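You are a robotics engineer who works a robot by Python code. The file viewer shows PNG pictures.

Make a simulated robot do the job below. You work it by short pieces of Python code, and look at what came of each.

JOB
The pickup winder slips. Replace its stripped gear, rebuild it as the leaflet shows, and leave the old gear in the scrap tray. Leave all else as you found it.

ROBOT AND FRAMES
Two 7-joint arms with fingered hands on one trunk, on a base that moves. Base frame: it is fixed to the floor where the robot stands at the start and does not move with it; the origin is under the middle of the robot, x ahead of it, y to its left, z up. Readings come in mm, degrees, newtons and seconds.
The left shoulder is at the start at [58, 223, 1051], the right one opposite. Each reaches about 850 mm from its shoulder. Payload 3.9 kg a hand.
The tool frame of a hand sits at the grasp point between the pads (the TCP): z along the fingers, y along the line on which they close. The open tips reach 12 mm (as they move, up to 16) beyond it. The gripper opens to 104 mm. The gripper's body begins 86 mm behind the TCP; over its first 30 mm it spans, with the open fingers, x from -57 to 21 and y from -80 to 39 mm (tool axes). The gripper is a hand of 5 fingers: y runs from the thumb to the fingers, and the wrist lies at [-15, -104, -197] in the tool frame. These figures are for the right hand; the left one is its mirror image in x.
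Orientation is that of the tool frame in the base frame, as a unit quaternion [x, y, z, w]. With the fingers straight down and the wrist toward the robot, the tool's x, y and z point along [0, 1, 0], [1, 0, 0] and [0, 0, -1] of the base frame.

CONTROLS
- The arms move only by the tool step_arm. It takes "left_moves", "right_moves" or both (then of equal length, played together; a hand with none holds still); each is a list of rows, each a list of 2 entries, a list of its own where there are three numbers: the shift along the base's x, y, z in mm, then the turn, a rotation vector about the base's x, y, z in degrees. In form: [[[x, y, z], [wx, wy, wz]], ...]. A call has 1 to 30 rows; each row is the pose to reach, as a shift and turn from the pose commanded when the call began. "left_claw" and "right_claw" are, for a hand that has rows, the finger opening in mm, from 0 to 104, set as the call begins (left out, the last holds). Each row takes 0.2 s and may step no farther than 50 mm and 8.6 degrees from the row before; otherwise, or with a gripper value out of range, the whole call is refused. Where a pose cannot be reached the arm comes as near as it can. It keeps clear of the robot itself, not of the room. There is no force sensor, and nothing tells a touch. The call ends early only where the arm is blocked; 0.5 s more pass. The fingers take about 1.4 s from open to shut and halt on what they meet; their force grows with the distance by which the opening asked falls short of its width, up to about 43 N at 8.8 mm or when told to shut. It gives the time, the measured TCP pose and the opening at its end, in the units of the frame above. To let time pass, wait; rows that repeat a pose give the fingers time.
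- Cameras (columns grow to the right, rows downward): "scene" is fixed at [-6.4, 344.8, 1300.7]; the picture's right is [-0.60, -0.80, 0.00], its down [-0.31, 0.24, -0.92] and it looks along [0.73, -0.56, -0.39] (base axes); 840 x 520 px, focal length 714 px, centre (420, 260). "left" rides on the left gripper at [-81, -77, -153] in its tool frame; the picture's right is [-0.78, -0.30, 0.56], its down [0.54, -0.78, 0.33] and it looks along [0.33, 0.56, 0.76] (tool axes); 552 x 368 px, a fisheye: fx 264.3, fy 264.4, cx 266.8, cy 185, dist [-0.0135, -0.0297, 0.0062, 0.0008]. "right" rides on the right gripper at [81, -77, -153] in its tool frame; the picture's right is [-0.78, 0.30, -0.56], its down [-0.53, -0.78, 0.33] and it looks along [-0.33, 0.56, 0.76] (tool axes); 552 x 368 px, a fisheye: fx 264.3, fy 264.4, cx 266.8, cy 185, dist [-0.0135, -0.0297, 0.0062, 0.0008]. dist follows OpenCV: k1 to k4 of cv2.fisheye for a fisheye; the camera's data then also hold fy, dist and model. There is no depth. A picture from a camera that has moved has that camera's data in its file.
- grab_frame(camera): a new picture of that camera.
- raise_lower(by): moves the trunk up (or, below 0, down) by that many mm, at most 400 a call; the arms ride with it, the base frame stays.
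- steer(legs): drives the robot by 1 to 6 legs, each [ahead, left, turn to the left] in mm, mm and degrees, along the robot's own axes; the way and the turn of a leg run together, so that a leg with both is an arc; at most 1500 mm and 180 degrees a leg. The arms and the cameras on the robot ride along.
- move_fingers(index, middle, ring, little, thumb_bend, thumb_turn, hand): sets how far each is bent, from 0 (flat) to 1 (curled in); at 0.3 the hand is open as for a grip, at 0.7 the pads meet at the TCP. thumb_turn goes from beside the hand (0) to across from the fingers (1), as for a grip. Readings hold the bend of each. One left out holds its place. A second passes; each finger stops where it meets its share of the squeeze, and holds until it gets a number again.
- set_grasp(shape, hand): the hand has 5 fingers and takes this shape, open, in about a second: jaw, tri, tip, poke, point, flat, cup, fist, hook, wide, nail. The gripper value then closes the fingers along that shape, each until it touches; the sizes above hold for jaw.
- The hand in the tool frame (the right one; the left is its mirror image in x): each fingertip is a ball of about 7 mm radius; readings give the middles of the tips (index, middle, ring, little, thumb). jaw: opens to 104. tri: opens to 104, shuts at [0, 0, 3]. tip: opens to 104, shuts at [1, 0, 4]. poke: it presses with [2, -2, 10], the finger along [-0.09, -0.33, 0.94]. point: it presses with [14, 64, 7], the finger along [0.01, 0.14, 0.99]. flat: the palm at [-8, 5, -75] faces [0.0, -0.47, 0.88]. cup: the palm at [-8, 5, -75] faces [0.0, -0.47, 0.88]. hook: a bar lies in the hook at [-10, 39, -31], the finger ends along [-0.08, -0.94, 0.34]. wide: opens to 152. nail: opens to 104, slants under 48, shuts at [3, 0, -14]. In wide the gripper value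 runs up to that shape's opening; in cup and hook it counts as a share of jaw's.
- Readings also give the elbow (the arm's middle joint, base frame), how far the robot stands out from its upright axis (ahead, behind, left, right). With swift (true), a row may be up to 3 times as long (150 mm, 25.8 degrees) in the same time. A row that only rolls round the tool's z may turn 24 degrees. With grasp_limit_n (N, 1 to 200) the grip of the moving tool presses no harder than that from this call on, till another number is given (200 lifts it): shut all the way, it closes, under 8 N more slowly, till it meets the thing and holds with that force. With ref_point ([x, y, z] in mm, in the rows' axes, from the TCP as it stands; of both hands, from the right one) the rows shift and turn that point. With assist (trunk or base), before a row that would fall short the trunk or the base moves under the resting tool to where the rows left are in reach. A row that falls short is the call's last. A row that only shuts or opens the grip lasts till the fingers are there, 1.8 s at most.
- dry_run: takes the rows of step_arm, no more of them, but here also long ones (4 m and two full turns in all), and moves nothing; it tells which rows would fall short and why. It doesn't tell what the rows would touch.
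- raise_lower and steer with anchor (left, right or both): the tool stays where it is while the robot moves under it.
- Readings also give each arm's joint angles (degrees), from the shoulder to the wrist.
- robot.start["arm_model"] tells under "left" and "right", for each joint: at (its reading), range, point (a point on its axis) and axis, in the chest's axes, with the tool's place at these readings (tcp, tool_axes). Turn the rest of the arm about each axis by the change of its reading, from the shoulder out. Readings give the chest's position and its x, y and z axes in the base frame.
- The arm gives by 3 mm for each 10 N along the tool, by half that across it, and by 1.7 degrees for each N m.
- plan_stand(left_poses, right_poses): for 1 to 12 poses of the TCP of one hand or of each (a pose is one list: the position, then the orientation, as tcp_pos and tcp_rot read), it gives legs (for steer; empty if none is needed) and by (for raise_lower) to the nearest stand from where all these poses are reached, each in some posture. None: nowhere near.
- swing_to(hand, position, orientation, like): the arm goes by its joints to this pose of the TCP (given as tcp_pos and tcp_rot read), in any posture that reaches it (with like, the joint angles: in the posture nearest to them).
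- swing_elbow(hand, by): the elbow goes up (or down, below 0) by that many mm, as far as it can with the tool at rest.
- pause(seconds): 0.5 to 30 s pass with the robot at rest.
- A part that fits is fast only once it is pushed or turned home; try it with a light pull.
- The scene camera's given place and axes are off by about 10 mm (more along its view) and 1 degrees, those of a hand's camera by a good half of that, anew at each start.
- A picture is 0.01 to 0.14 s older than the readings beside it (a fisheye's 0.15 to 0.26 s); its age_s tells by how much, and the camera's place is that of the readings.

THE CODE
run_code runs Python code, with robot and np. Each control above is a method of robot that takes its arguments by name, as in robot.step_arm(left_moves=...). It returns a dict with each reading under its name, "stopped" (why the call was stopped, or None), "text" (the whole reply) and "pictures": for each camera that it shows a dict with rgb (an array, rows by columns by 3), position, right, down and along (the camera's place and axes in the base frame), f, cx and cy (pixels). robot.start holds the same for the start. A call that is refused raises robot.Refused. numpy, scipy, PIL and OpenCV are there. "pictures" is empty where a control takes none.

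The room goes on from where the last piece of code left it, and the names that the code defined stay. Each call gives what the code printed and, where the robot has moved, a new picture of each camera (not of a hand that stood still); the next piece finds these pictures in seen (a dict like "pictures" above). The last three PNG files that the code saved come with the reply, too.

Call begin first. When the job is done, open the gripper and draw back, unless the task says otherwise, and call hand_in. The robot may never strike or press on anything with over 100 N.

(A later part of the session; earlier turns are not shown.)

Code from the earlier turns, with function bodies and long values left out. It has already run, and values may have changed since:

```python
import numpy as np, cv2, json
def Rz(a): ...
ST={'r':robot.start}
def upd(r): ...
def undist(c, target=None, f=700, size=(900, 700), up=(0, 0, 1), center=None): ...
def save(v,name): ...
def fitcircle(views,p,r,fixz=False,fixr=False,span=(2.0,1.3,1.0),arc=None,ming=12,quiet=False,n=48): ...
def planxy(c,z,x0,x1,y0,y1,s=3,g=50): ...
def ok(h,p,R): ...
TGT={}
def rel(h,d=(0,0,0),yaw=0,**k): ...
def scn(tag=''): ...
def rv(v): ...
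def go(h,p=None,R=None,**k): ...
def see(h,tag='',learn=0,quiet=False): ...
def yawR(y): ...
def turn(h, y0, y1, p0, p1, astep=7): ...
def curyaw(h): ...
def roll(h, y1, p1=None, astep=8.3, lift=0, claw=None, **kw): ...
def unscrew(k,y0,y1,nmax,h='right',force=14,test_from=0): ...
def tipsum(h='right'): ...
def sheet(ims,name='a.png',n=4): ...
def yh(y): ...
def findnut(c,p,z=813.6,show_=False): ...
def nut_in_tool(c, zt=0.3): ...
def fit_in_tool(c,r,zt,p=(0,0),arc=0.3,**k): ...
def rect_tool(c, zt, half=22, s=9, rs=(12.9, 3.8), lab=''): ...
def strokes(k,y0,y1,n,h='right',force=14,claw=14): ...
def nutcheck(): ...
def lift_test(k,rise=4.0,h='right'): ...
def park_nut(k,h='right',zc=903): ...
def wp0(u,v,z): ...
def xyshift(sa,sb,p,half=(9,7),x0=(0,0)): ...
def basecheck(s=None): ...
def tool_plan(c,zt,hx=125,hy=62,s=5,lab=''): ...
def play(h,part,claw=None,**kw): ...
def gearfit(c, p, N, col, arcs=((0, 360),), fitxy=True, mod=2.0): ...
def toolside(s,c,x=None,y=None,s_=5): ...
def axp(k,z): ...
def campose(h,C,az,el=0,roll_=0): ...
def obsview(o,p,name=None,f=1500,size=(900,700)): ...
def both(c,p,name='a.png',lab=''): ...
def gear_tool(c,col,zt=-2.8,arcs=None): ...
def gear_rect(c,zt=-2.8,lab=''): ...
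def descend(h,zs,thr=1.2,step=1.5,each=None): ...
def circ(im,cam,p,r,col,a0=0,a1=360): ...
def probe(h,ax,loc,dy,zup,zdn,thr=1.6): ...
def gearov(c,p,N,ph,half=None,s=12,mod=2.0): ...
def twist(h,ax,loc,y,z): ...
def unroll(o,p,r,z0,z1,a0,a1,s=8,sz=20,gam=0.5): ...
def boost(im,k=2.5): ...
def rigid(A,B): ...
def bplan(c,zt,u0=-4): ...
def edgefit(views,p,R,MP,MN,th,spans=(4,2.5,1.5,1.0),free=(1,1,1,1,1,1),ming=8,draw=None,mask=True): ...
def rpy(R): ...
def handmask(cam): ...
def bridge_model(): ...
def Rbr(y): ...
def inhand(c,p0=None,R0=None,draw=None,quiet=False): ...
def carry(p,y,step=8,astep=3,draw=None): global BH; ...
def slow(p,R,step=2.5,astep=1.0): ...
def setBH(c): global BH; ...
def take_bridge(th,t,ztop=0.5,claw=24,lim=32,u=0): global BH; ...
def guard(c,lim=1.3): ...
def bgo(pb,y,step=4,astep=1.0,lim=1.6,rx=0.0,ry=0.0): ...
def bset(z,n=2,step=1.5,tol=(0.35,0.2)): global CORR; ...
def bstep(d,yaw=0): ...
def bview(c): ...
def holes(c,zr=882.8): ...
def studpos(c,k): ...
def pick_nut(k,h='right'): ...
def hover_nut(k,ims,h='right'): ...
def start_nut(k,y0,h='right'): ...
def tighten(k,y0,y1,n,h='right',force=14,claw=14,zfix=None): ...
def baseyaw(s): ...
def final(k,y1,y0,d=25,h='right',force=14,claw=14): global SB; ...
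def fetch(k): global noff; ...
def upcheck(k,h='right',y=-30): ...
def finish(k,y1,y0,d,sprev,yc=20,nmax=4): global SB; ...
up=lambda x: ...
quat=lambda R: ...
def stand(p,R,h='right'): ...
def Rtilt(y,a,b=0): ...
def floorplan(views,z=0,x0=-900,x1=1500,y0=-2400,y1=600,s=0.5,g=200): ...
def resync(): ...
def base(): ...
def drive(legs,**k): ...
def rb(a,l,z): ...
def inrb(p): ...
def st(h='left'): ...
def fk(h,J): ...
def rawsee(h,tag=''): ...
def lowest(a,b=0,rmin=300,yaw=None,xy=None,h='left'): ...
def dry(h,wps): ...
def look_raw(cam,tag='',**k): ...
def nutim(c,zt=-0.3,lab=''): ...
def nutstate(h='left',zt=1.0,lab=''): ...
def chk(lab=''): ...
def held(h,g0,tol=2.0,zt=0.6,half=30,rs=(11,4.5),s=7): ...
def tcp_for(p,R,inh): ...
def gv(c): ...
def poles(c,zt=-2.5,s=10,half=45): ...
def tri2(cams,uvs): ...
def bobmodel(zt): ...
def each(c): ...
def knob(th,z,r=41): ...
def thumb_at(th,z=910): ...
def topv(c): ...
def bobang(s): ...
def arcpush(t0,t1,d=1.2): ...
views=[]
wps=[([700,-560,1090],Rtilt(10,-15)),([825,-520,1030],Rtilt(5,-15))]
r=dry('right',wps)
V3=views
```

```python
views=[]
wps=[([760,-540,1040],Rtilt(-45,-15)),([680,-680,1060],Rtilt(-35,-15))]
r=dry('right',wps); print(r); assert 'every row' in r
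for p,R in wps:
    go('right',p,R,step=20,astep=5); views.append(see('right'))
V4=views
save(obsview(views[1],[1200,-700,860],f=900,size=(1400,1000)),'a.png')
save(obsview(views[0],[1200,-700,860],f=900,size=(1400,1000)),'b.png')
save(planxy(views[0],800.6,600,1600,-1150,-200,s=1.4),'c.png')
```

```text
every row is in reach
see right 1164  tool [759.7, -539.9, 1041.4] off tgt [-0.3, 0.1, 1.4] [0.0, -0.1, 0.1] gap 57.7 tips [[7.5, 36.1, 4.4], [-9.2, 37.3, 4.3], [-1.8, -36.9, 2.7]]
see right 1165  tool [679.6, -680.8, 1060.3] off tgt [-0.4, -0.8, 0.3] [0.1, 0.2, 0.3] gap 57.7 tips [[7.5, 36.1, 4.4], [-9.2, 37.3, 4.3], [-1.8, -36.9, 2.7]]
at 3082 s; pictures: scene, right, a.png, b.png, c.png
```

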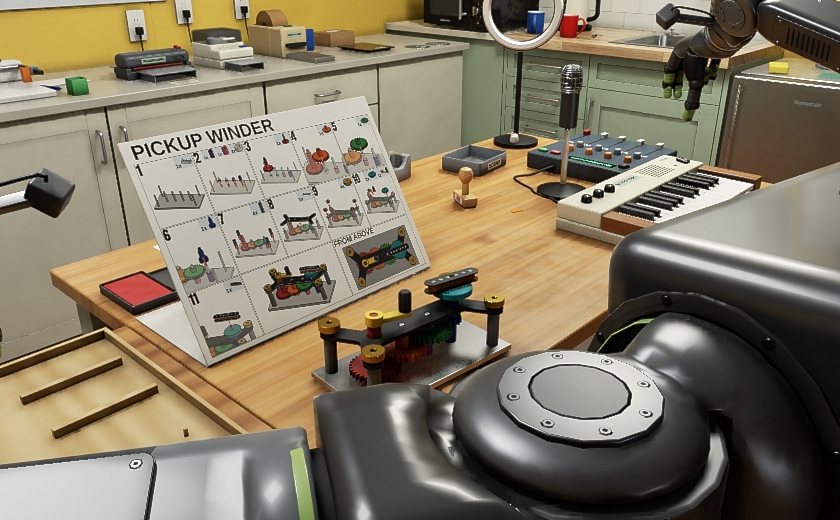

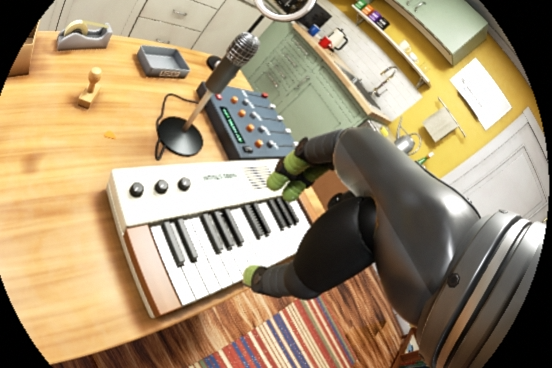

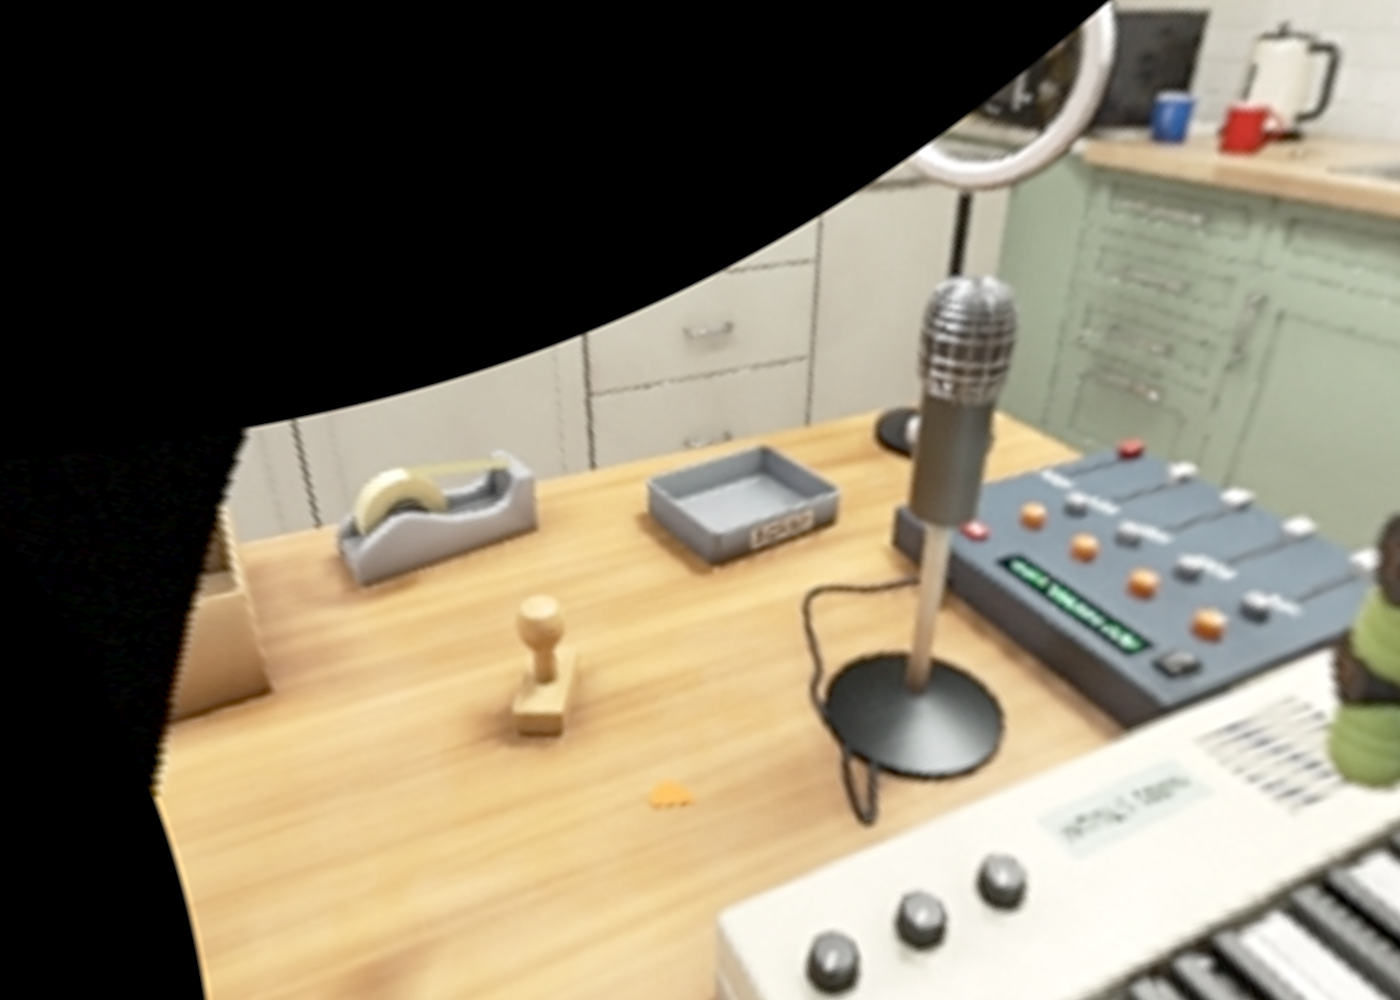

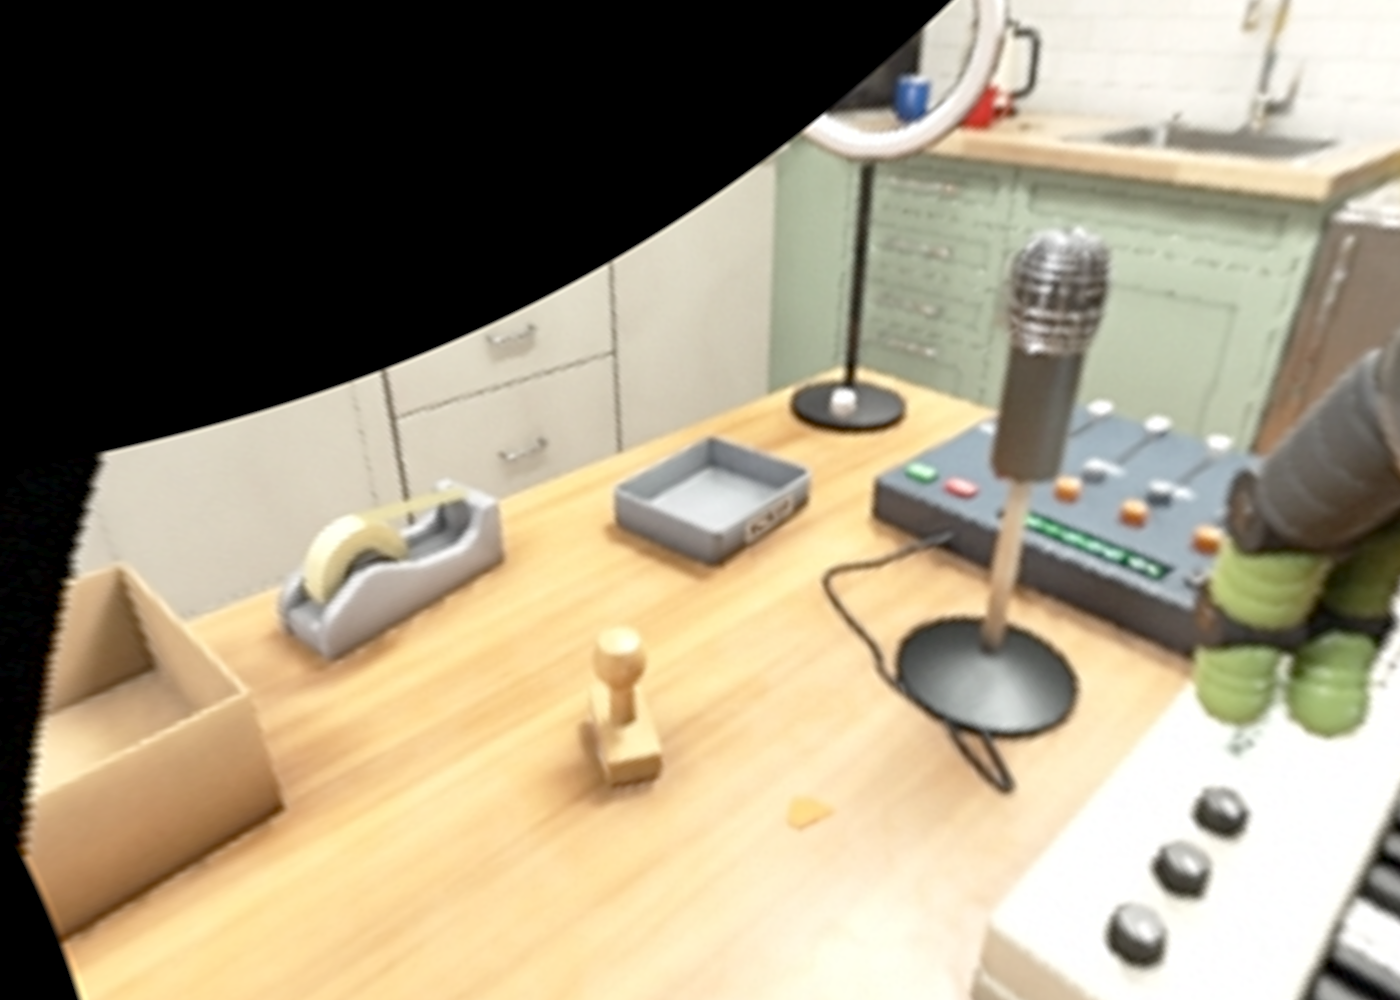

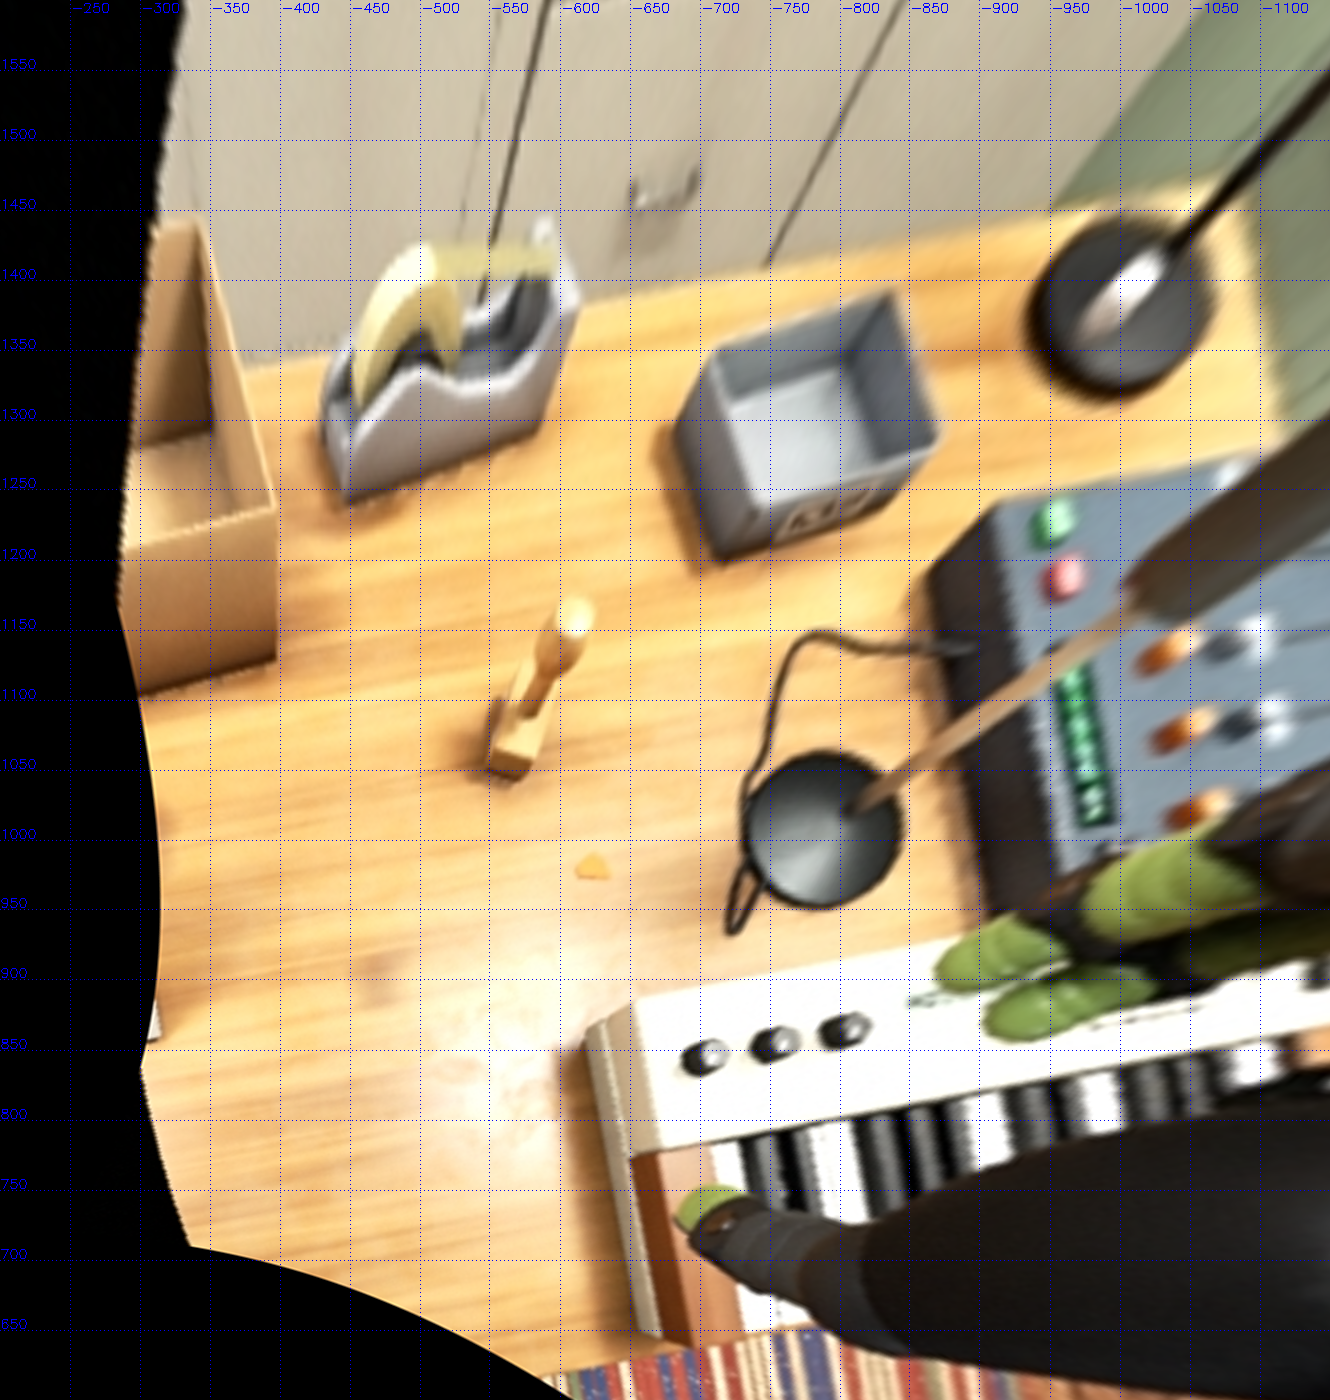

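```python
A=undist(V4[1],[1200,-700,860],f=900,size=(1400,1000)); B=undist(V4[0],[1200,-700,860],f=900,size=(1400,1000)); s=scn()
pts={'trayL':[(648,480),(614,487),(442,155)],'trayF':[(762,447),(710,438),(474,145)],'trayR':[(838,490),(810,472),(506,151)],'trayN':[(714,533),(718,531),(473,163)],'mic':[(972,277),(1063,228),(571,65)],'stamp':[(541,597),(620,628),(466,167)]}
PT={}
for k,uv in pts.items():
    PT[k],e=tri2([A,B,s],uv); print(k,np.round(PT[k]),round(e,1))
TC=np.mean([PT[k] for k in ['trayL','trayF','trayR','trayN']],0); print('tray centre',TC)
for h in ['left','right']:
    for y,a in [(-20,0),(-20,-20),(-20,-40),(0,-30),(-40,-30),(170,0)]:
        R=Rtilt(y,a); P=[[float(x) for x in np.r_[TC[:2],z]]+quat(R) for z in (825,900)]
        r=robot.plan_stand(**{h+'_poses':P}); print(h,y,a,r.get('legs'),r.get('by'))
for j in robot.start['arm_model']['left']['joints'] if 'joints' in robot.start['arm_model']['left'] else [robot.start['arm_model']['left']]: print(j)
```

```text
trayL [1292. -679.  835.] 1.7
trayF [1308. -785.  843.] 0.8
trayR [1229. -825.  836.] 0.5
trayN [1209. -714.  827.] 2.8
mic [1009. -784. 1071.] 0.3
stamp [1076. -570.  879.] 0.5
tray centre [1259.6 -750.7  835.3]
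left -20 0 [[300.0, -675.0, 0.0], [0.0, 0.0, -60.0]] -100.0
left -20 -20 [[300.0, -600.0, 0.0], [0.0, 0.0, -60.0]] -100.0
left -20 -40 [[300.0, -750.0, 0.0], [0.0, 0.0, -15.0]] -200.0
left 0 -30 [[300.0, -675.0, 0.0], [0.0, 0.0, -30.0]] -200.0
left -40 -30 [[300.0, -600.0, 0.0], [0.0, 0.0, -60.0]] -100.0
left 170 0 None None
right -20 0 [[300.0, -600.0, 0.0], [0.0, 0.0, 60.0]] -100.0
right -20 -20 [[300.0, -600.0, 0.0], [0.0, 0.0, 60.0]] -100.0
right -20 -40 [[300.0, -600.0, 0.0], [0.0, 0.0, 15.0]] -200.0
right 0 -30 [[300.0, -600.0, 0.0], [0.0, 0.0, 30.0]] -100.0
right -40 -30 [[300.0, -600.0, 0.0], [0.0, 0.0, 60.0]] -100.0
right 170 0 None None
{'at': [77.31, 20.97, -26.71, 98.08, 33.89, -115.28, 31.01], 'range': [[-66.0, 170.0], [-23.0, 147.0], [-147.0, 147.0], [2.0, 144.0], [-164.0, 164.0], [-115.0, 115.0], [-172.0, 172.0]], 'point': [[37.7, 154.1, 0.3], [37.7, 223.6, 0.2], [127.3, 258.7, -19.7], [343.4, 332.4, -49.6], [383.7, 293.2, 31.7], [428.9, 197.5, 208.0], [468.9, 197.5, 170.3]], 'axis': [[-0.0001, -1.0, 0.0005], [0.2176, 0.0005, 0.976], [-0.9114, -0.3576, 0.2034], [0.2141, -0.8345, -0.5078], [-0.2198, 0.4654, -0.8574], [-0.353, -0.8573, -0.3748], [-0.7285, 0.0004, 0.685]], 'slides': [False, False, False, False, False, False, False], 'tcp': [565.2, 182.4, 31.3], 'tool_axes': [[0.0001, 1.0, -0.0006], [0.9855, 0.0, 0.1695], [0.1695, -0.0006, -0.9855]]}
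at 3082 s; pictures: scene
```

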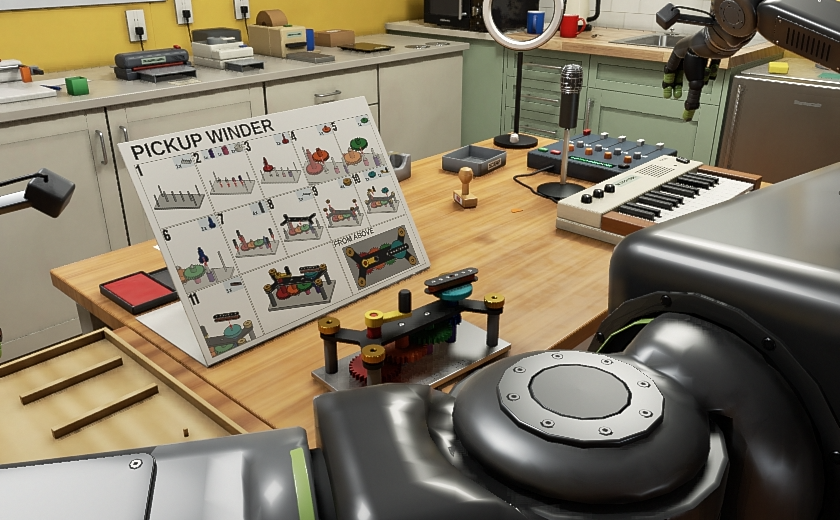

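```python
wps=[(rb(560,-400,1040),yawR(0)),(rb(440,-340,1010),yawR(5))]
r=dry('right',wps); print(r); assert 'every row' in r
for p,R in wps: go('right',p,R,step=20,astep=5)
st('right')
views=[]
wps=[([700,390,930],yawR(10)),([735,416,900],yawR(30)),([735,416,890],yawR(-10))]
r=dry('left',wps); print(r); assert 'every row' in r
for p,R in wps:
    go('left',p,R,step=15,astep=5); views.append(see('left',learn=0.5))
V5=views
sheet([obsview(c,[735,416,825],f=1500,size=(620,620)) for c in views],n=3); st('left')
```

```text
every row is in reach
tcp [ 439. -341. 1011.] elbow [ 107. -544. 1122.] chest [   1.   -1. 1105.] J [110, 81, -84, 121, 81, -76, 36] [-221.0, 170.0] [623.0, 407.0, 588.0, 611.0]
every row is in reach
see left 1167  tool [699.9, 390.3, 928.9] off tgt [-0.1, 0.3, -1.1] [-0.1, 0.2, -0.4] gap 42.5 tips [[-9.0, 27.8, 4.1], [9.2, 28.6, 3.7], [0.6, -28.6, 2.7]]
see left 1168  tool [735.1, 416.1, 898.8] off tgt [0.1, 0.1, -1.2] [0.1, -0.2, 0.3] gap 42.5 tips [[-9.0, 27.8, 4.1], [9.2, 28.6, 3.7], [0.6, -28.6, 2.7]]
see left 1169  tool [735.1, 415.9, 890.6] off tgt [0.1, -0.1, 0.6] [-0.0, -0.1, 0.2] gap 42.5 tips [[-9.0, 27.8, 4.1], [9.2, 28.6, 3.7], [0.6, -28.6, 2.7]]
tcp [643. 464. 891.] elbow [ 239.  479. 1074.] chest [   1.   -1. 1106.] J [86, 56, -74, 58, 87, -57, -10] [-221.0, 170.0] [709.0, 406.0, 553.0, 611.0]
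at 3094 s; pictures: scene, right, left, a.png
```

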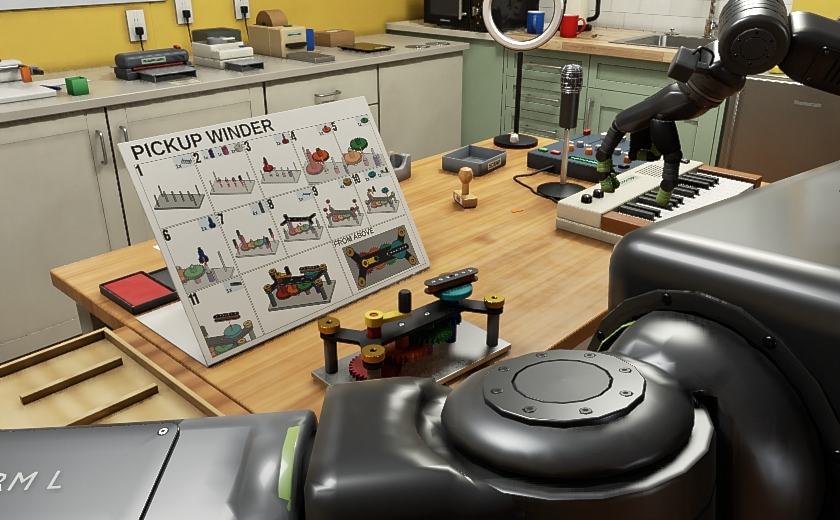

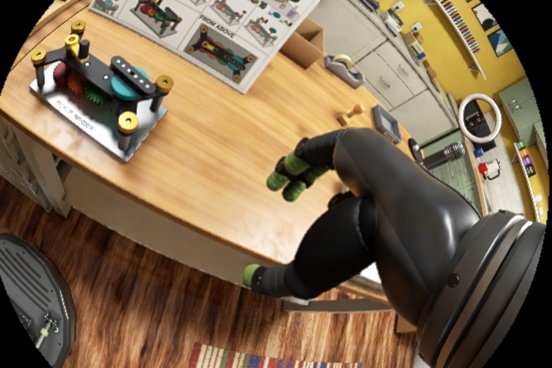

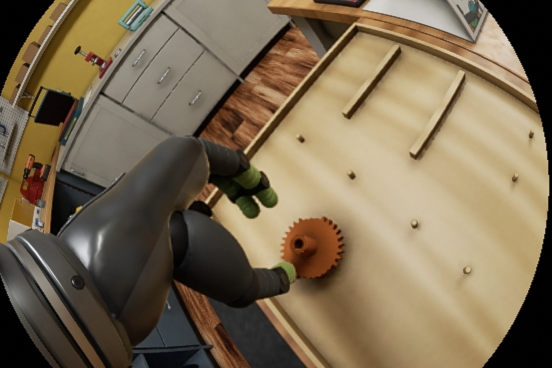

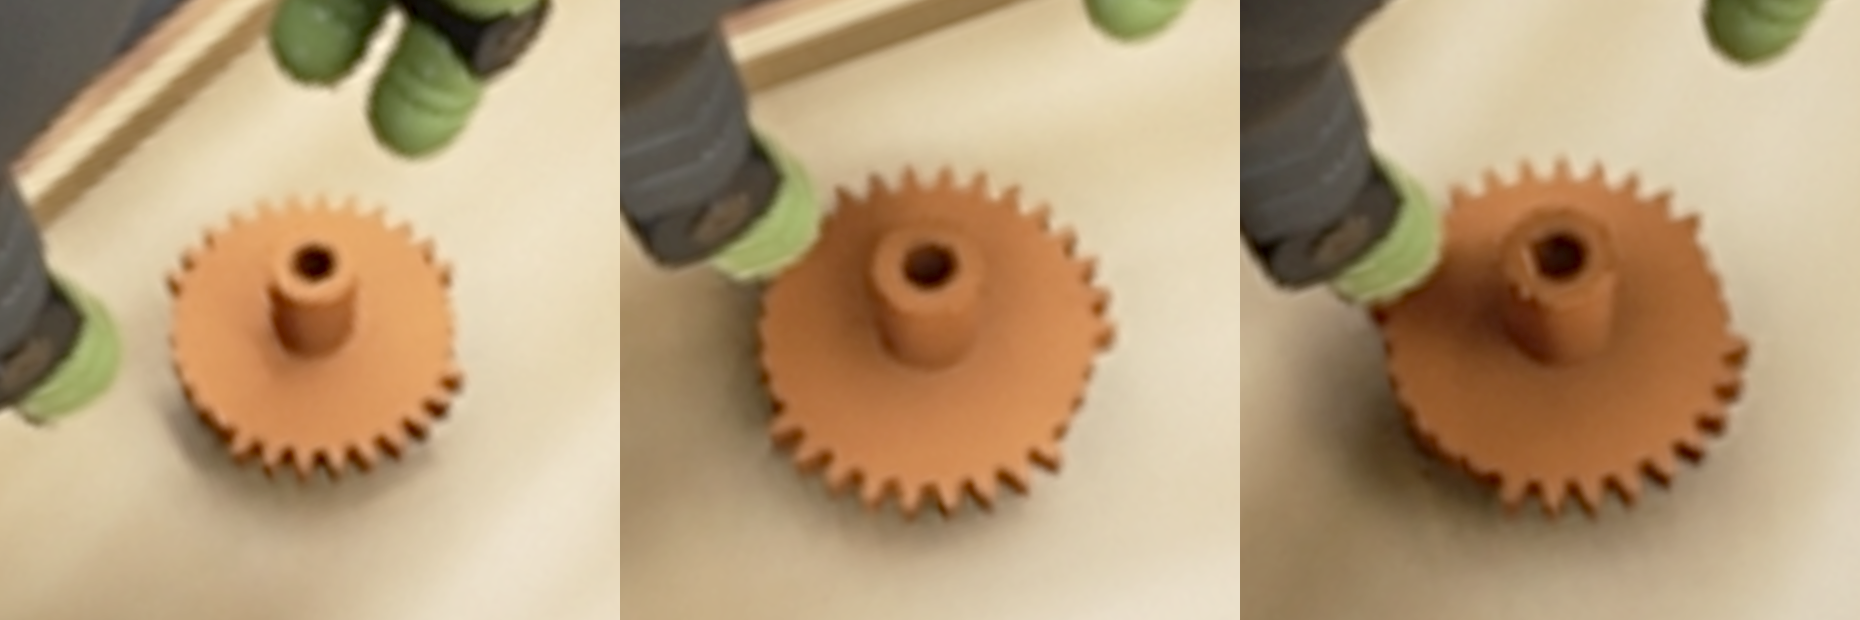

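```python
U=[undist(c,[735,416,825],f=1500,size=(620,620)) for c in V5]
GT,e=tri2(U,[(313,263),(309,265),(319,256)]); print('tube top',GT,e)
x=fitcircle(V5,GT,3.8,span=(1.5,1.0),arc=None); GT=x[:3]
R=Rtilt(20,-3); T=GT+[0,0,-1.5]-R[:,1]*1.0
r=dry('left',[(T+[0,0,40],R),(T,R),(T+[0,0,120],R)]); print(r); assert 'every row' in r
go('left',T+[0,0,40],R,claw=32,step=8,astep=5); c=see('left',learn=0.6)
go('left',T+[0,0,18],step=6); c=see('left',learn=0.6)
o,c=descend('left',[T[2]+9,T[2]+4,T[2]],thr=1.8,step=3)
save(np.hstack([rect_tool(c,c['P'][2]-GT[2],half=40,s=8,rs=(8.2,3.8)),obsview(c,GT,f=1200,size=(640,640))]),'a.png')
```

```text
tube top [734.3 413.9 846. ] 0.25860329113843994
circle [734.45, 413.89, 845.81, 4.23] n 144 mad 0.2
every row is in reach
see left 1170  tool [733.5, 413.7, 884.9] off tgt [0.0, 0.2, 0.7] [0.3, 0.1, -0.0] gap 31.6 tips [[-9.8, 22.9, 4.1], [8.9, 22.5, 4.0], [-0.2, -23.9, 2.7]]
see left 1171  tool [734.2, 414.4, 861.5] off tgt [0.7, 0.8, -0.8] [-0.0, -0.2, -0.1] gap 31.6 tips [[-9.8, 22.9, 4.1], [8.9, 22.5, 4.0], [-0.2, -23.9, 2.7]]
z 853.2555335395816: [0.8, 0.4, 0.2]; z 848.2555335395816: [-0.1, 0.1, 0.6]; z 844.2555335395816: [0.4, 0.3, 1.1];
at 3102 s; pictures: scene, left, a.png
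```

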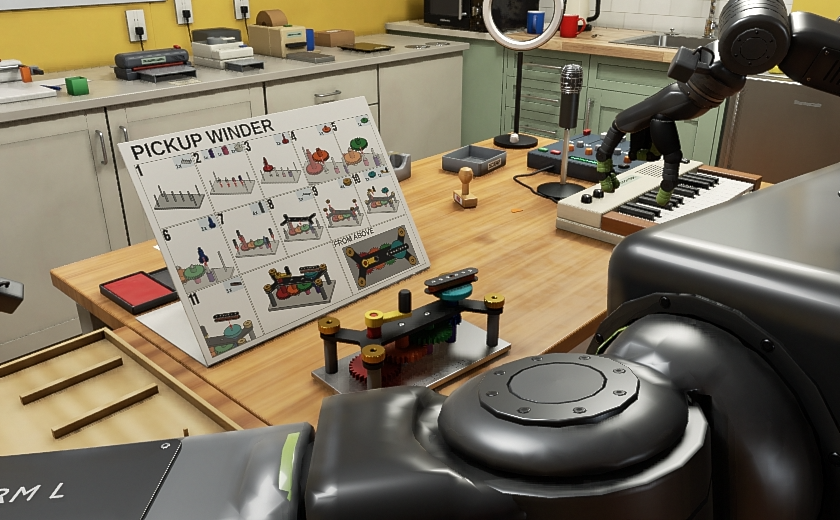

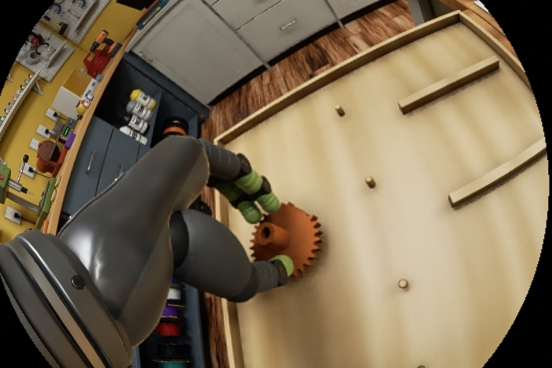

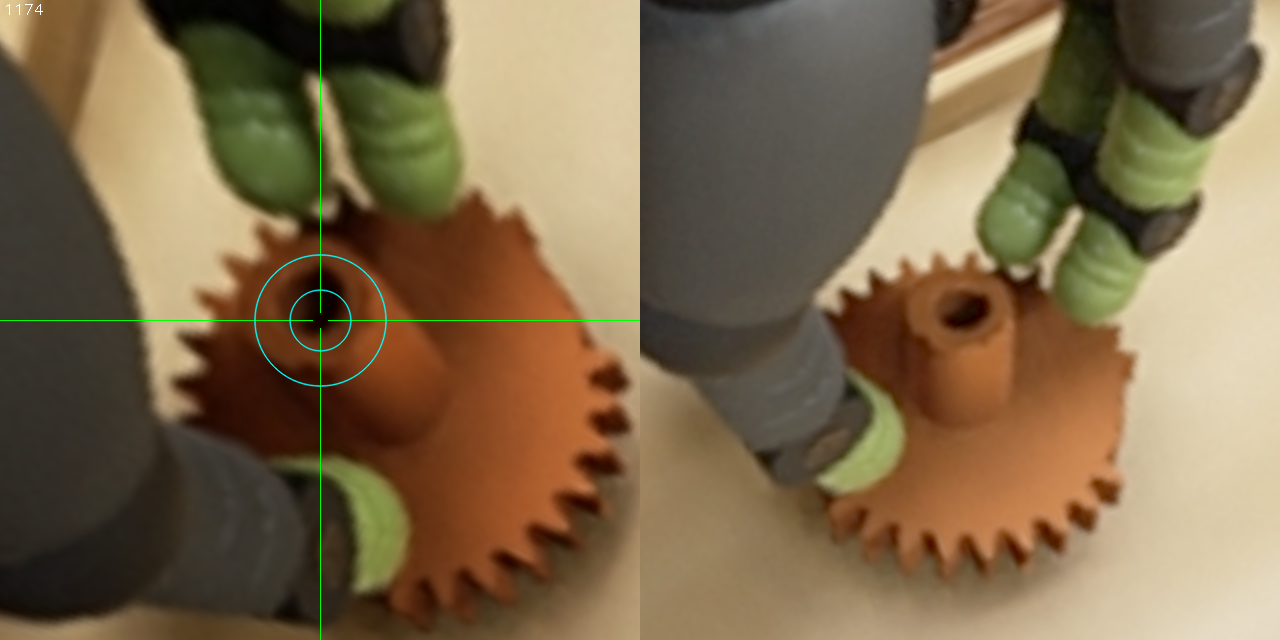

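```python
go('left',np.r_[TGT['left'][0][:2],840.5],step=2); c=see('left')
go('left',claw=5,grasp_limit_n=12); c=see('left'); ZT=c['P'][2]-GT[2]; print(ZT)
def gv(c): return rect_tool(c,ZT,half=45,s=5,rs=(8.2,3.8))
ims=[gv(c)]
rel('left',[0,0,8],step=3); c=see('left'); ims.append(gv(c))
for d in ([0,15,0],[0,-15,0],[15,0,0],[-15,0,0]): rel('left',d,step=15)
c=see('left'); ims.append(gv(c))
upd(robot.pause(seconds=8)); c=see('left'); ims.append(gv(c))
sheet(ims,'a.png')
```

```text
see left 1175  tool [732.7, 413.4, 841.3] off tgt [-0.8, -0.2, 0.8] [-0.0, -0.1, -0.1] gap 31.6 tips [[-9.8, 22.9, 4.1], [8.9, 22.5, 4.0], [-0.2, -23.9, 2.7]]
see left 1176  tool [733.6, 414.2, 841.7] off tgt [0.1, 0.6, 1.2] [-0.1, -0.1, -0.1] gap 8.6 tips [[-9.5, 10.8, 4.0], [8.6, 12.0, 2.8], [-0.1, -9.9, 3.6]]
-4.132464022964996
see left 1177  tool [734.1, 414.8, 849.7] off tgt [0.6, 1.2, 1.2] [-0.1, -0.1, -0.1] gap 8.6 tips [[-9.5, 10.8, 4.0], [8.6, 12.0, 2.8], [-0.1, -9.9, 3.6]]
see left 1178  tool [734.1, 414.4, 849.9] off tgt [0.6, 0.8, 1.4] [-0.0, 0.1, -0.0] gap 8.4 tips [[-8.7, 9.8, 4.1], [8.6, 12.0, 2.8], [-0.1, -9.9, 3.6]]
see left 1179  tool [732.7, 413.8, 849.2] off tgt [-0.8, 0.2, 0.7] [-0.0, 0.0, -0.0] gap 8.7 tips [[-8.7, 9.8, 4.1], [8.6, 12.0, 2.8], [-0.1, -9.9, 3.6]]
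at 3119 s; pictures: scene, left, a.png
```

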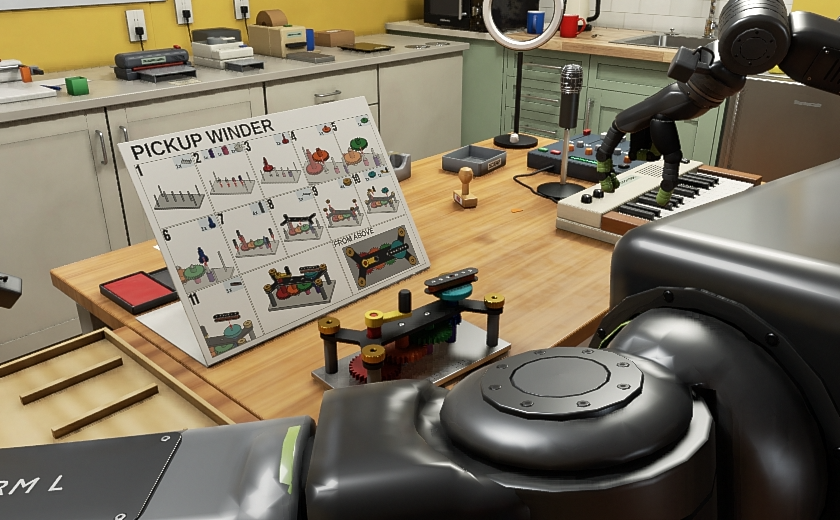

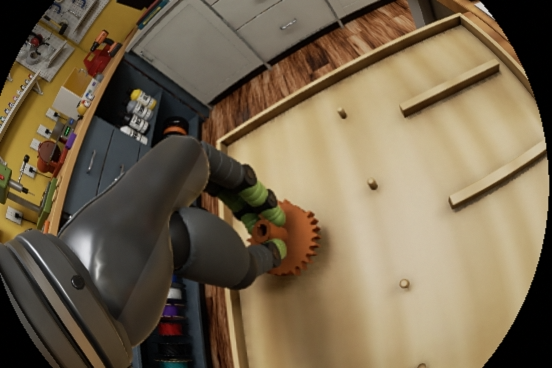

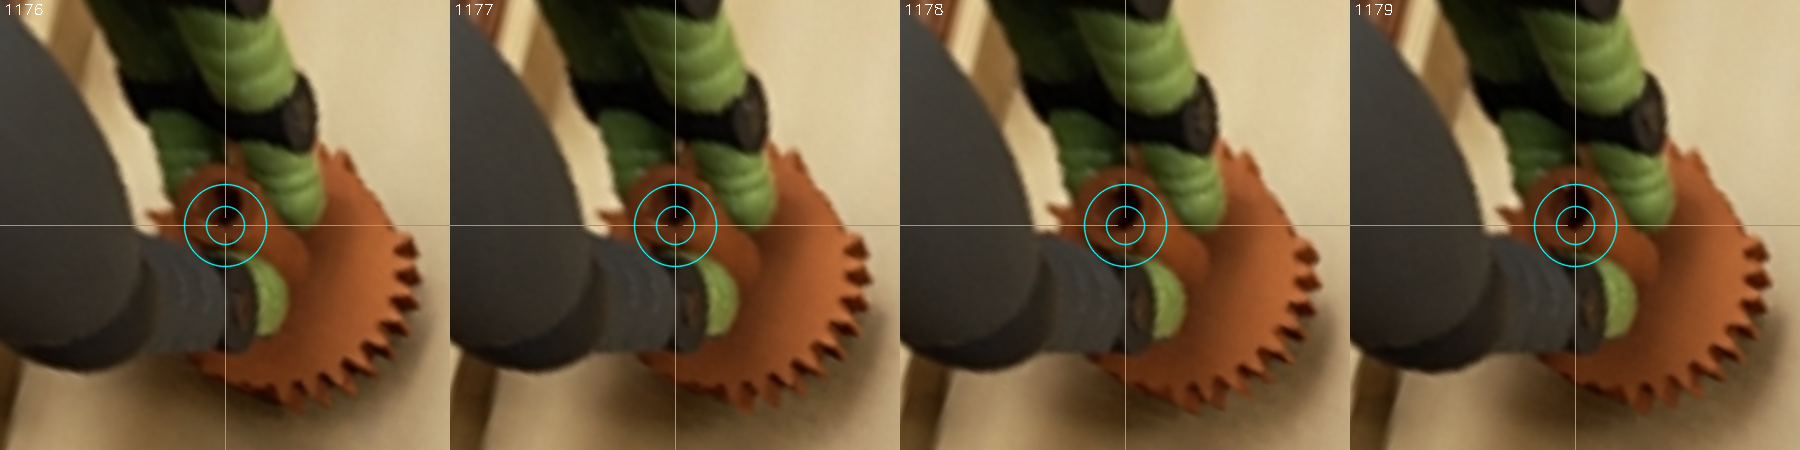

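```python
RC=Rtilt(25,-5)
wps=[([733,414,930],Rtilt(20,-3)),(rb(500,500,990),RC),(rb(350,530,1000),RC)]
r=dry('left',wps); print(r); assert 'every row' in r
ims=[]
for p,R in wps:
    go('left',p,R,step=8,astep=1); c=see('left'); assert abs(ST['r']['left_finger_gap']-8.6)<2.5; ims.append(gv(c)); st('left')
sheet(ims,'a.png',n=3)
p,R,pts=fk('left',ST['r']['left_joint angles']); print(np.round([inrb(q) for q in pts]))
```

```text
every row is in reach
see left 1180  tool [731.6, 413.7, 930.1] off tgt [-1.4, -0.3, 0.1] [-0.0, 0.0, -0.0] gap 8.7 tips [[-8.7, 9.8, 4.1], [8.6, 12.0, 2.8], [-0.1, -9.9, 3.6]]
tcp [639. 461. 931.] elbow [ 228.  491. 1093.] chest [   1.   -1. 1108.] J [91, 58, -78, 73, 61, -64, 39] [-221.0, 170.0] [687.0, 405.0, 557.0, 611.0]
see left 1181  tool [593.1, 453.3, 990.2] off tgt [1.5, 0.8, 0.2] [-0.0, -0.0, -0.3] gap 8.3 tips [[-8.7, 9.8, 4.1], [8.6, 12.0, 2.8], [-0.1, -9.9, 3.6]]
tcp [501. 501. 990.] elbow [  99.  544. 1108.] chest [   1.    1. 1106.] J [94, 83, -75, 102, 63, -73, 46] [-221.0, 170.0] [545.0, 406.0, 608.0, 611.0]
see left 1182  tool [440.6, 482.3, 998.7] off tgt [-1.2, -0.4, -1.3] [0.0, -0.1, -0.3] gap 8.3 tips [[-8.7, 9.8, 4.1], [8.6, 12.0, 2.8], [-0.1, -9.9, 3.6]]
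tcp [ 348.  529. 1000.] elbow [ -54.  534. 1100.] chest [   1.    0. 1103.] J [98, 110, -74, 122, 74, -72, 38] [-221.0, 170.0] [509.0, 408.0, 598.0, 611.0]
[[  39.  154. 1099.]
 [  39.  224. 1099.]
 [   5.  316. 1098.]
 [ -57.  538. 1101.]
 [  38.  537. 1131.]
 [ 231.  494. 1187.]
 [ 264.  509. 1147.]]
at 3133 s; pictures: scene, left, a.png
```

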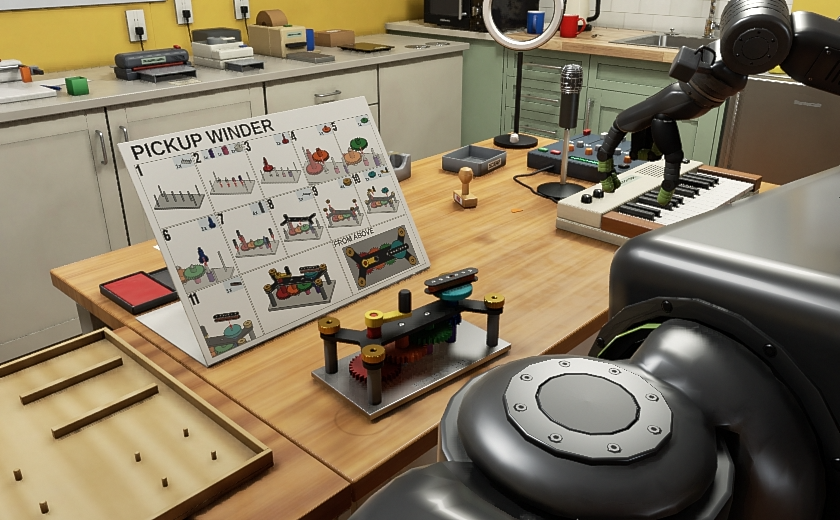

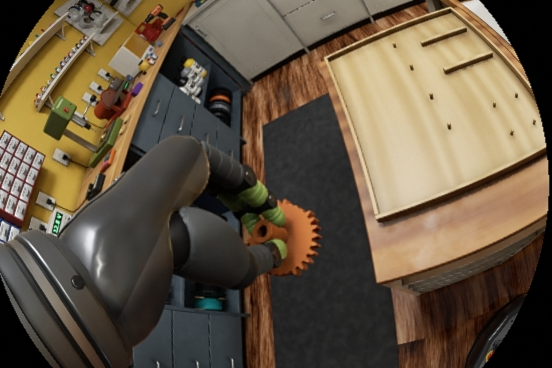

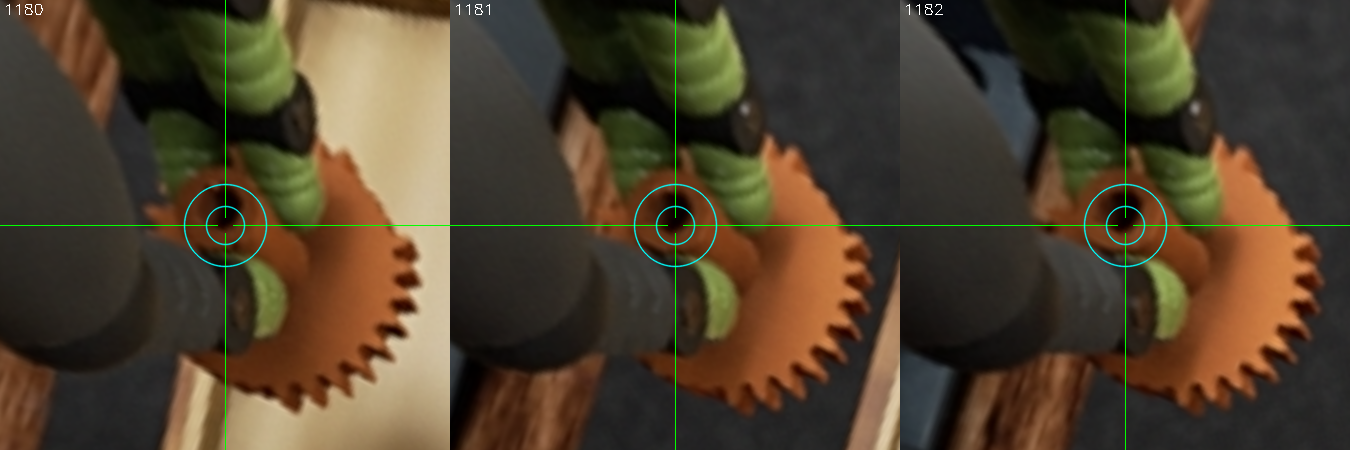

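```python
drive([[30,-553,0]]); c=see('left'); a=gv(c); assert abs(ST['r']['left_finger_gap']-8.6)<2.5
drive([[0,0,-62]]); c=see('left'); b=gv(c); st('left'); sheet([a,b],'a.png',n=2)
```

```text
base [ 122.6 -601.1    0.4]  stands out [509.0, 408.0, 600.0, 609.0]
see left 1183  tool [468.2, -70.9, 1000.1] off tgt [0.5, -3.4, 0.8] [0.1, -0.0, -0.1] gap 9.3 tips [[-8.7, 10.9, 2.2], [8.6, 12.0, 2.8], [-0.1, -9.9, 3.6]]
base [ 121.1 -601.8  -61.9]  stands out [510.0, 408.0, 598.0, 611.0]
see left 1184  tool [754.2, -660.3, 999.7] off tgt [0.2, 1.6, -0.4] [0.0, -0.1, 0.0] gap 9.2 tips [[-8.2, 9.7, 3.7], [8.6, 12.0, 2.8], [-0.1, -9.9, 3.6]]
tcp [ 350.  531. 1000.] elbow [ -55.  534. 1102.] chest [   1.    0. 1104.] J [98, 110, -74, 122, 74, -72, 38] [-220.0, 172.0] [509.0, 408.0, 598.0, 611.0]
at 3141 s; pictures: scene, right, left, a.png
```

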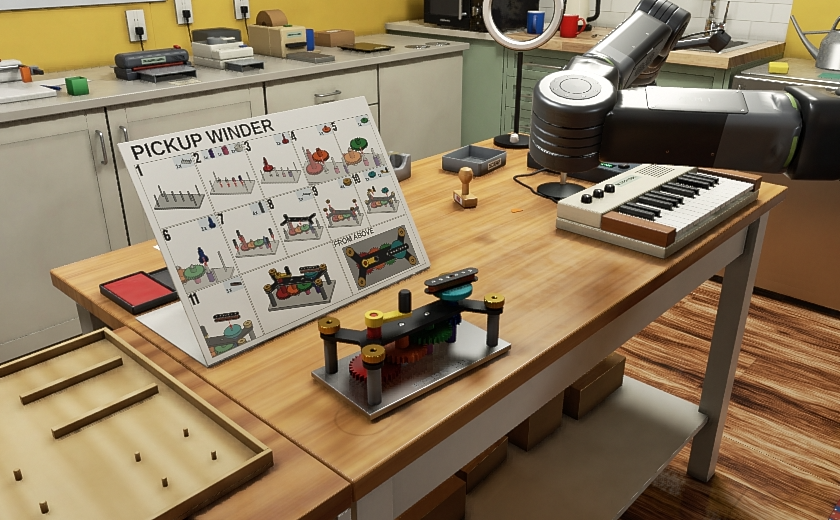

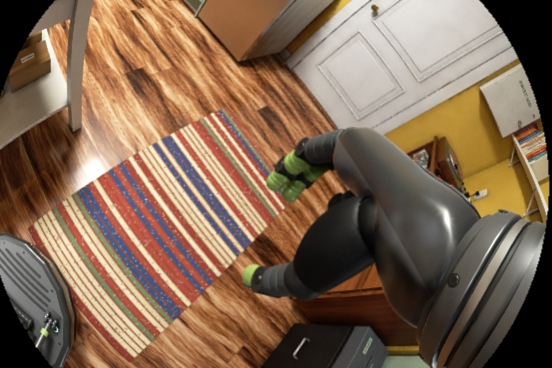

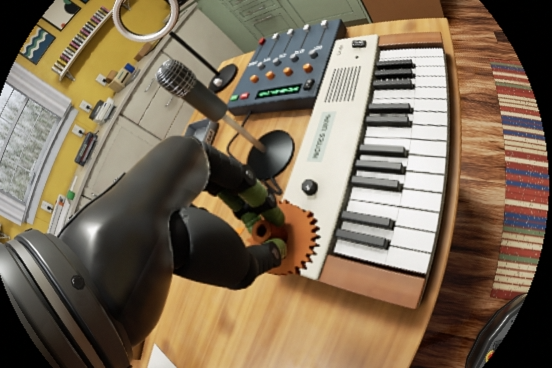

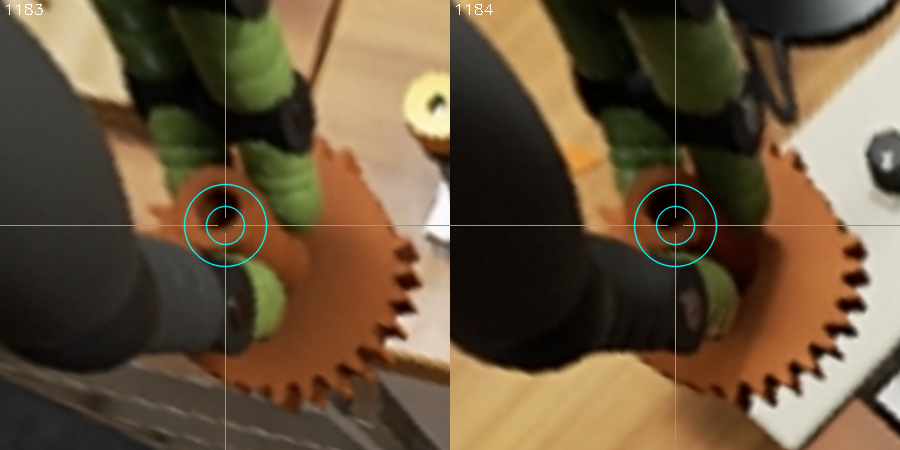

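```python
s=scn(); Bv=undist(V3[0],[1200,-700,830],f=700,size=(1400,1000))
LF,e=tri2([s,Bv],[(364,97),(85,410)]); print('leaflet top right',LF,e)
def legto(x,y):
    b=base(); d=Rz(-b[2])@[x-b[0],y-b[1],0]; return [d[0],d[1],0]
drive([legto(315,-565)]); c=see('left'); a=gv(c); st('left')
TT=np.array([1252,-744,0.])
for y,a_ in [(-35,-5),(-35,-15),(-35,-22),(-25,-15),(-35,-30)]:
    R=Rtilt(y,a_); print(y,a_,dry('left',[([1100,-640,980],R),(TT+[0,0,920],R),(TT+[0,0,842],R)])[:230])
save(a,'a.png')
```

```text
leaflet top right [1006.5 -287.7 1064.4] 1.3174783689955778
base [ 315.4 -566.7  -61.8]  stands out [509.0, 408.0, 599.0, 610.0]
see left 1186  tool [947.7, -624.0, 999.4] off tgt [-0.9, 0.0, 0.0] [0.1, -0.2, 0.0] gap 9.2 tips [[-8.2, 9.7, 3.7], [8.6, 12.0, 2.8], [-0.1, -9.9, 3.6]]
tcp [ 349.  530. 1000.] elbow [ -54.  535. 1103.] chest [  -1.   -1. 1103.] J [98, 110, -74, 122, 74, -72, 38] [-220.0, 172.0] [509.0, 408.0, 598.0, 611.0]
-35 -5 left hand would fall short: row 7, 8, 9 (row 7: the arm is stretched; short by 22.0 mm and 0.0 degrees; the last pose is in reach with the trunk moved by -100.0 mm; with assist the robot looks for a place from which the rows are i
-35 -15 every row is in reach
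-35 -22 every row is in reach
-25 -15 every row is in reach
-35 -30 every row is in reach
at 3143 s; pictures: scene, right, left, a.png
```

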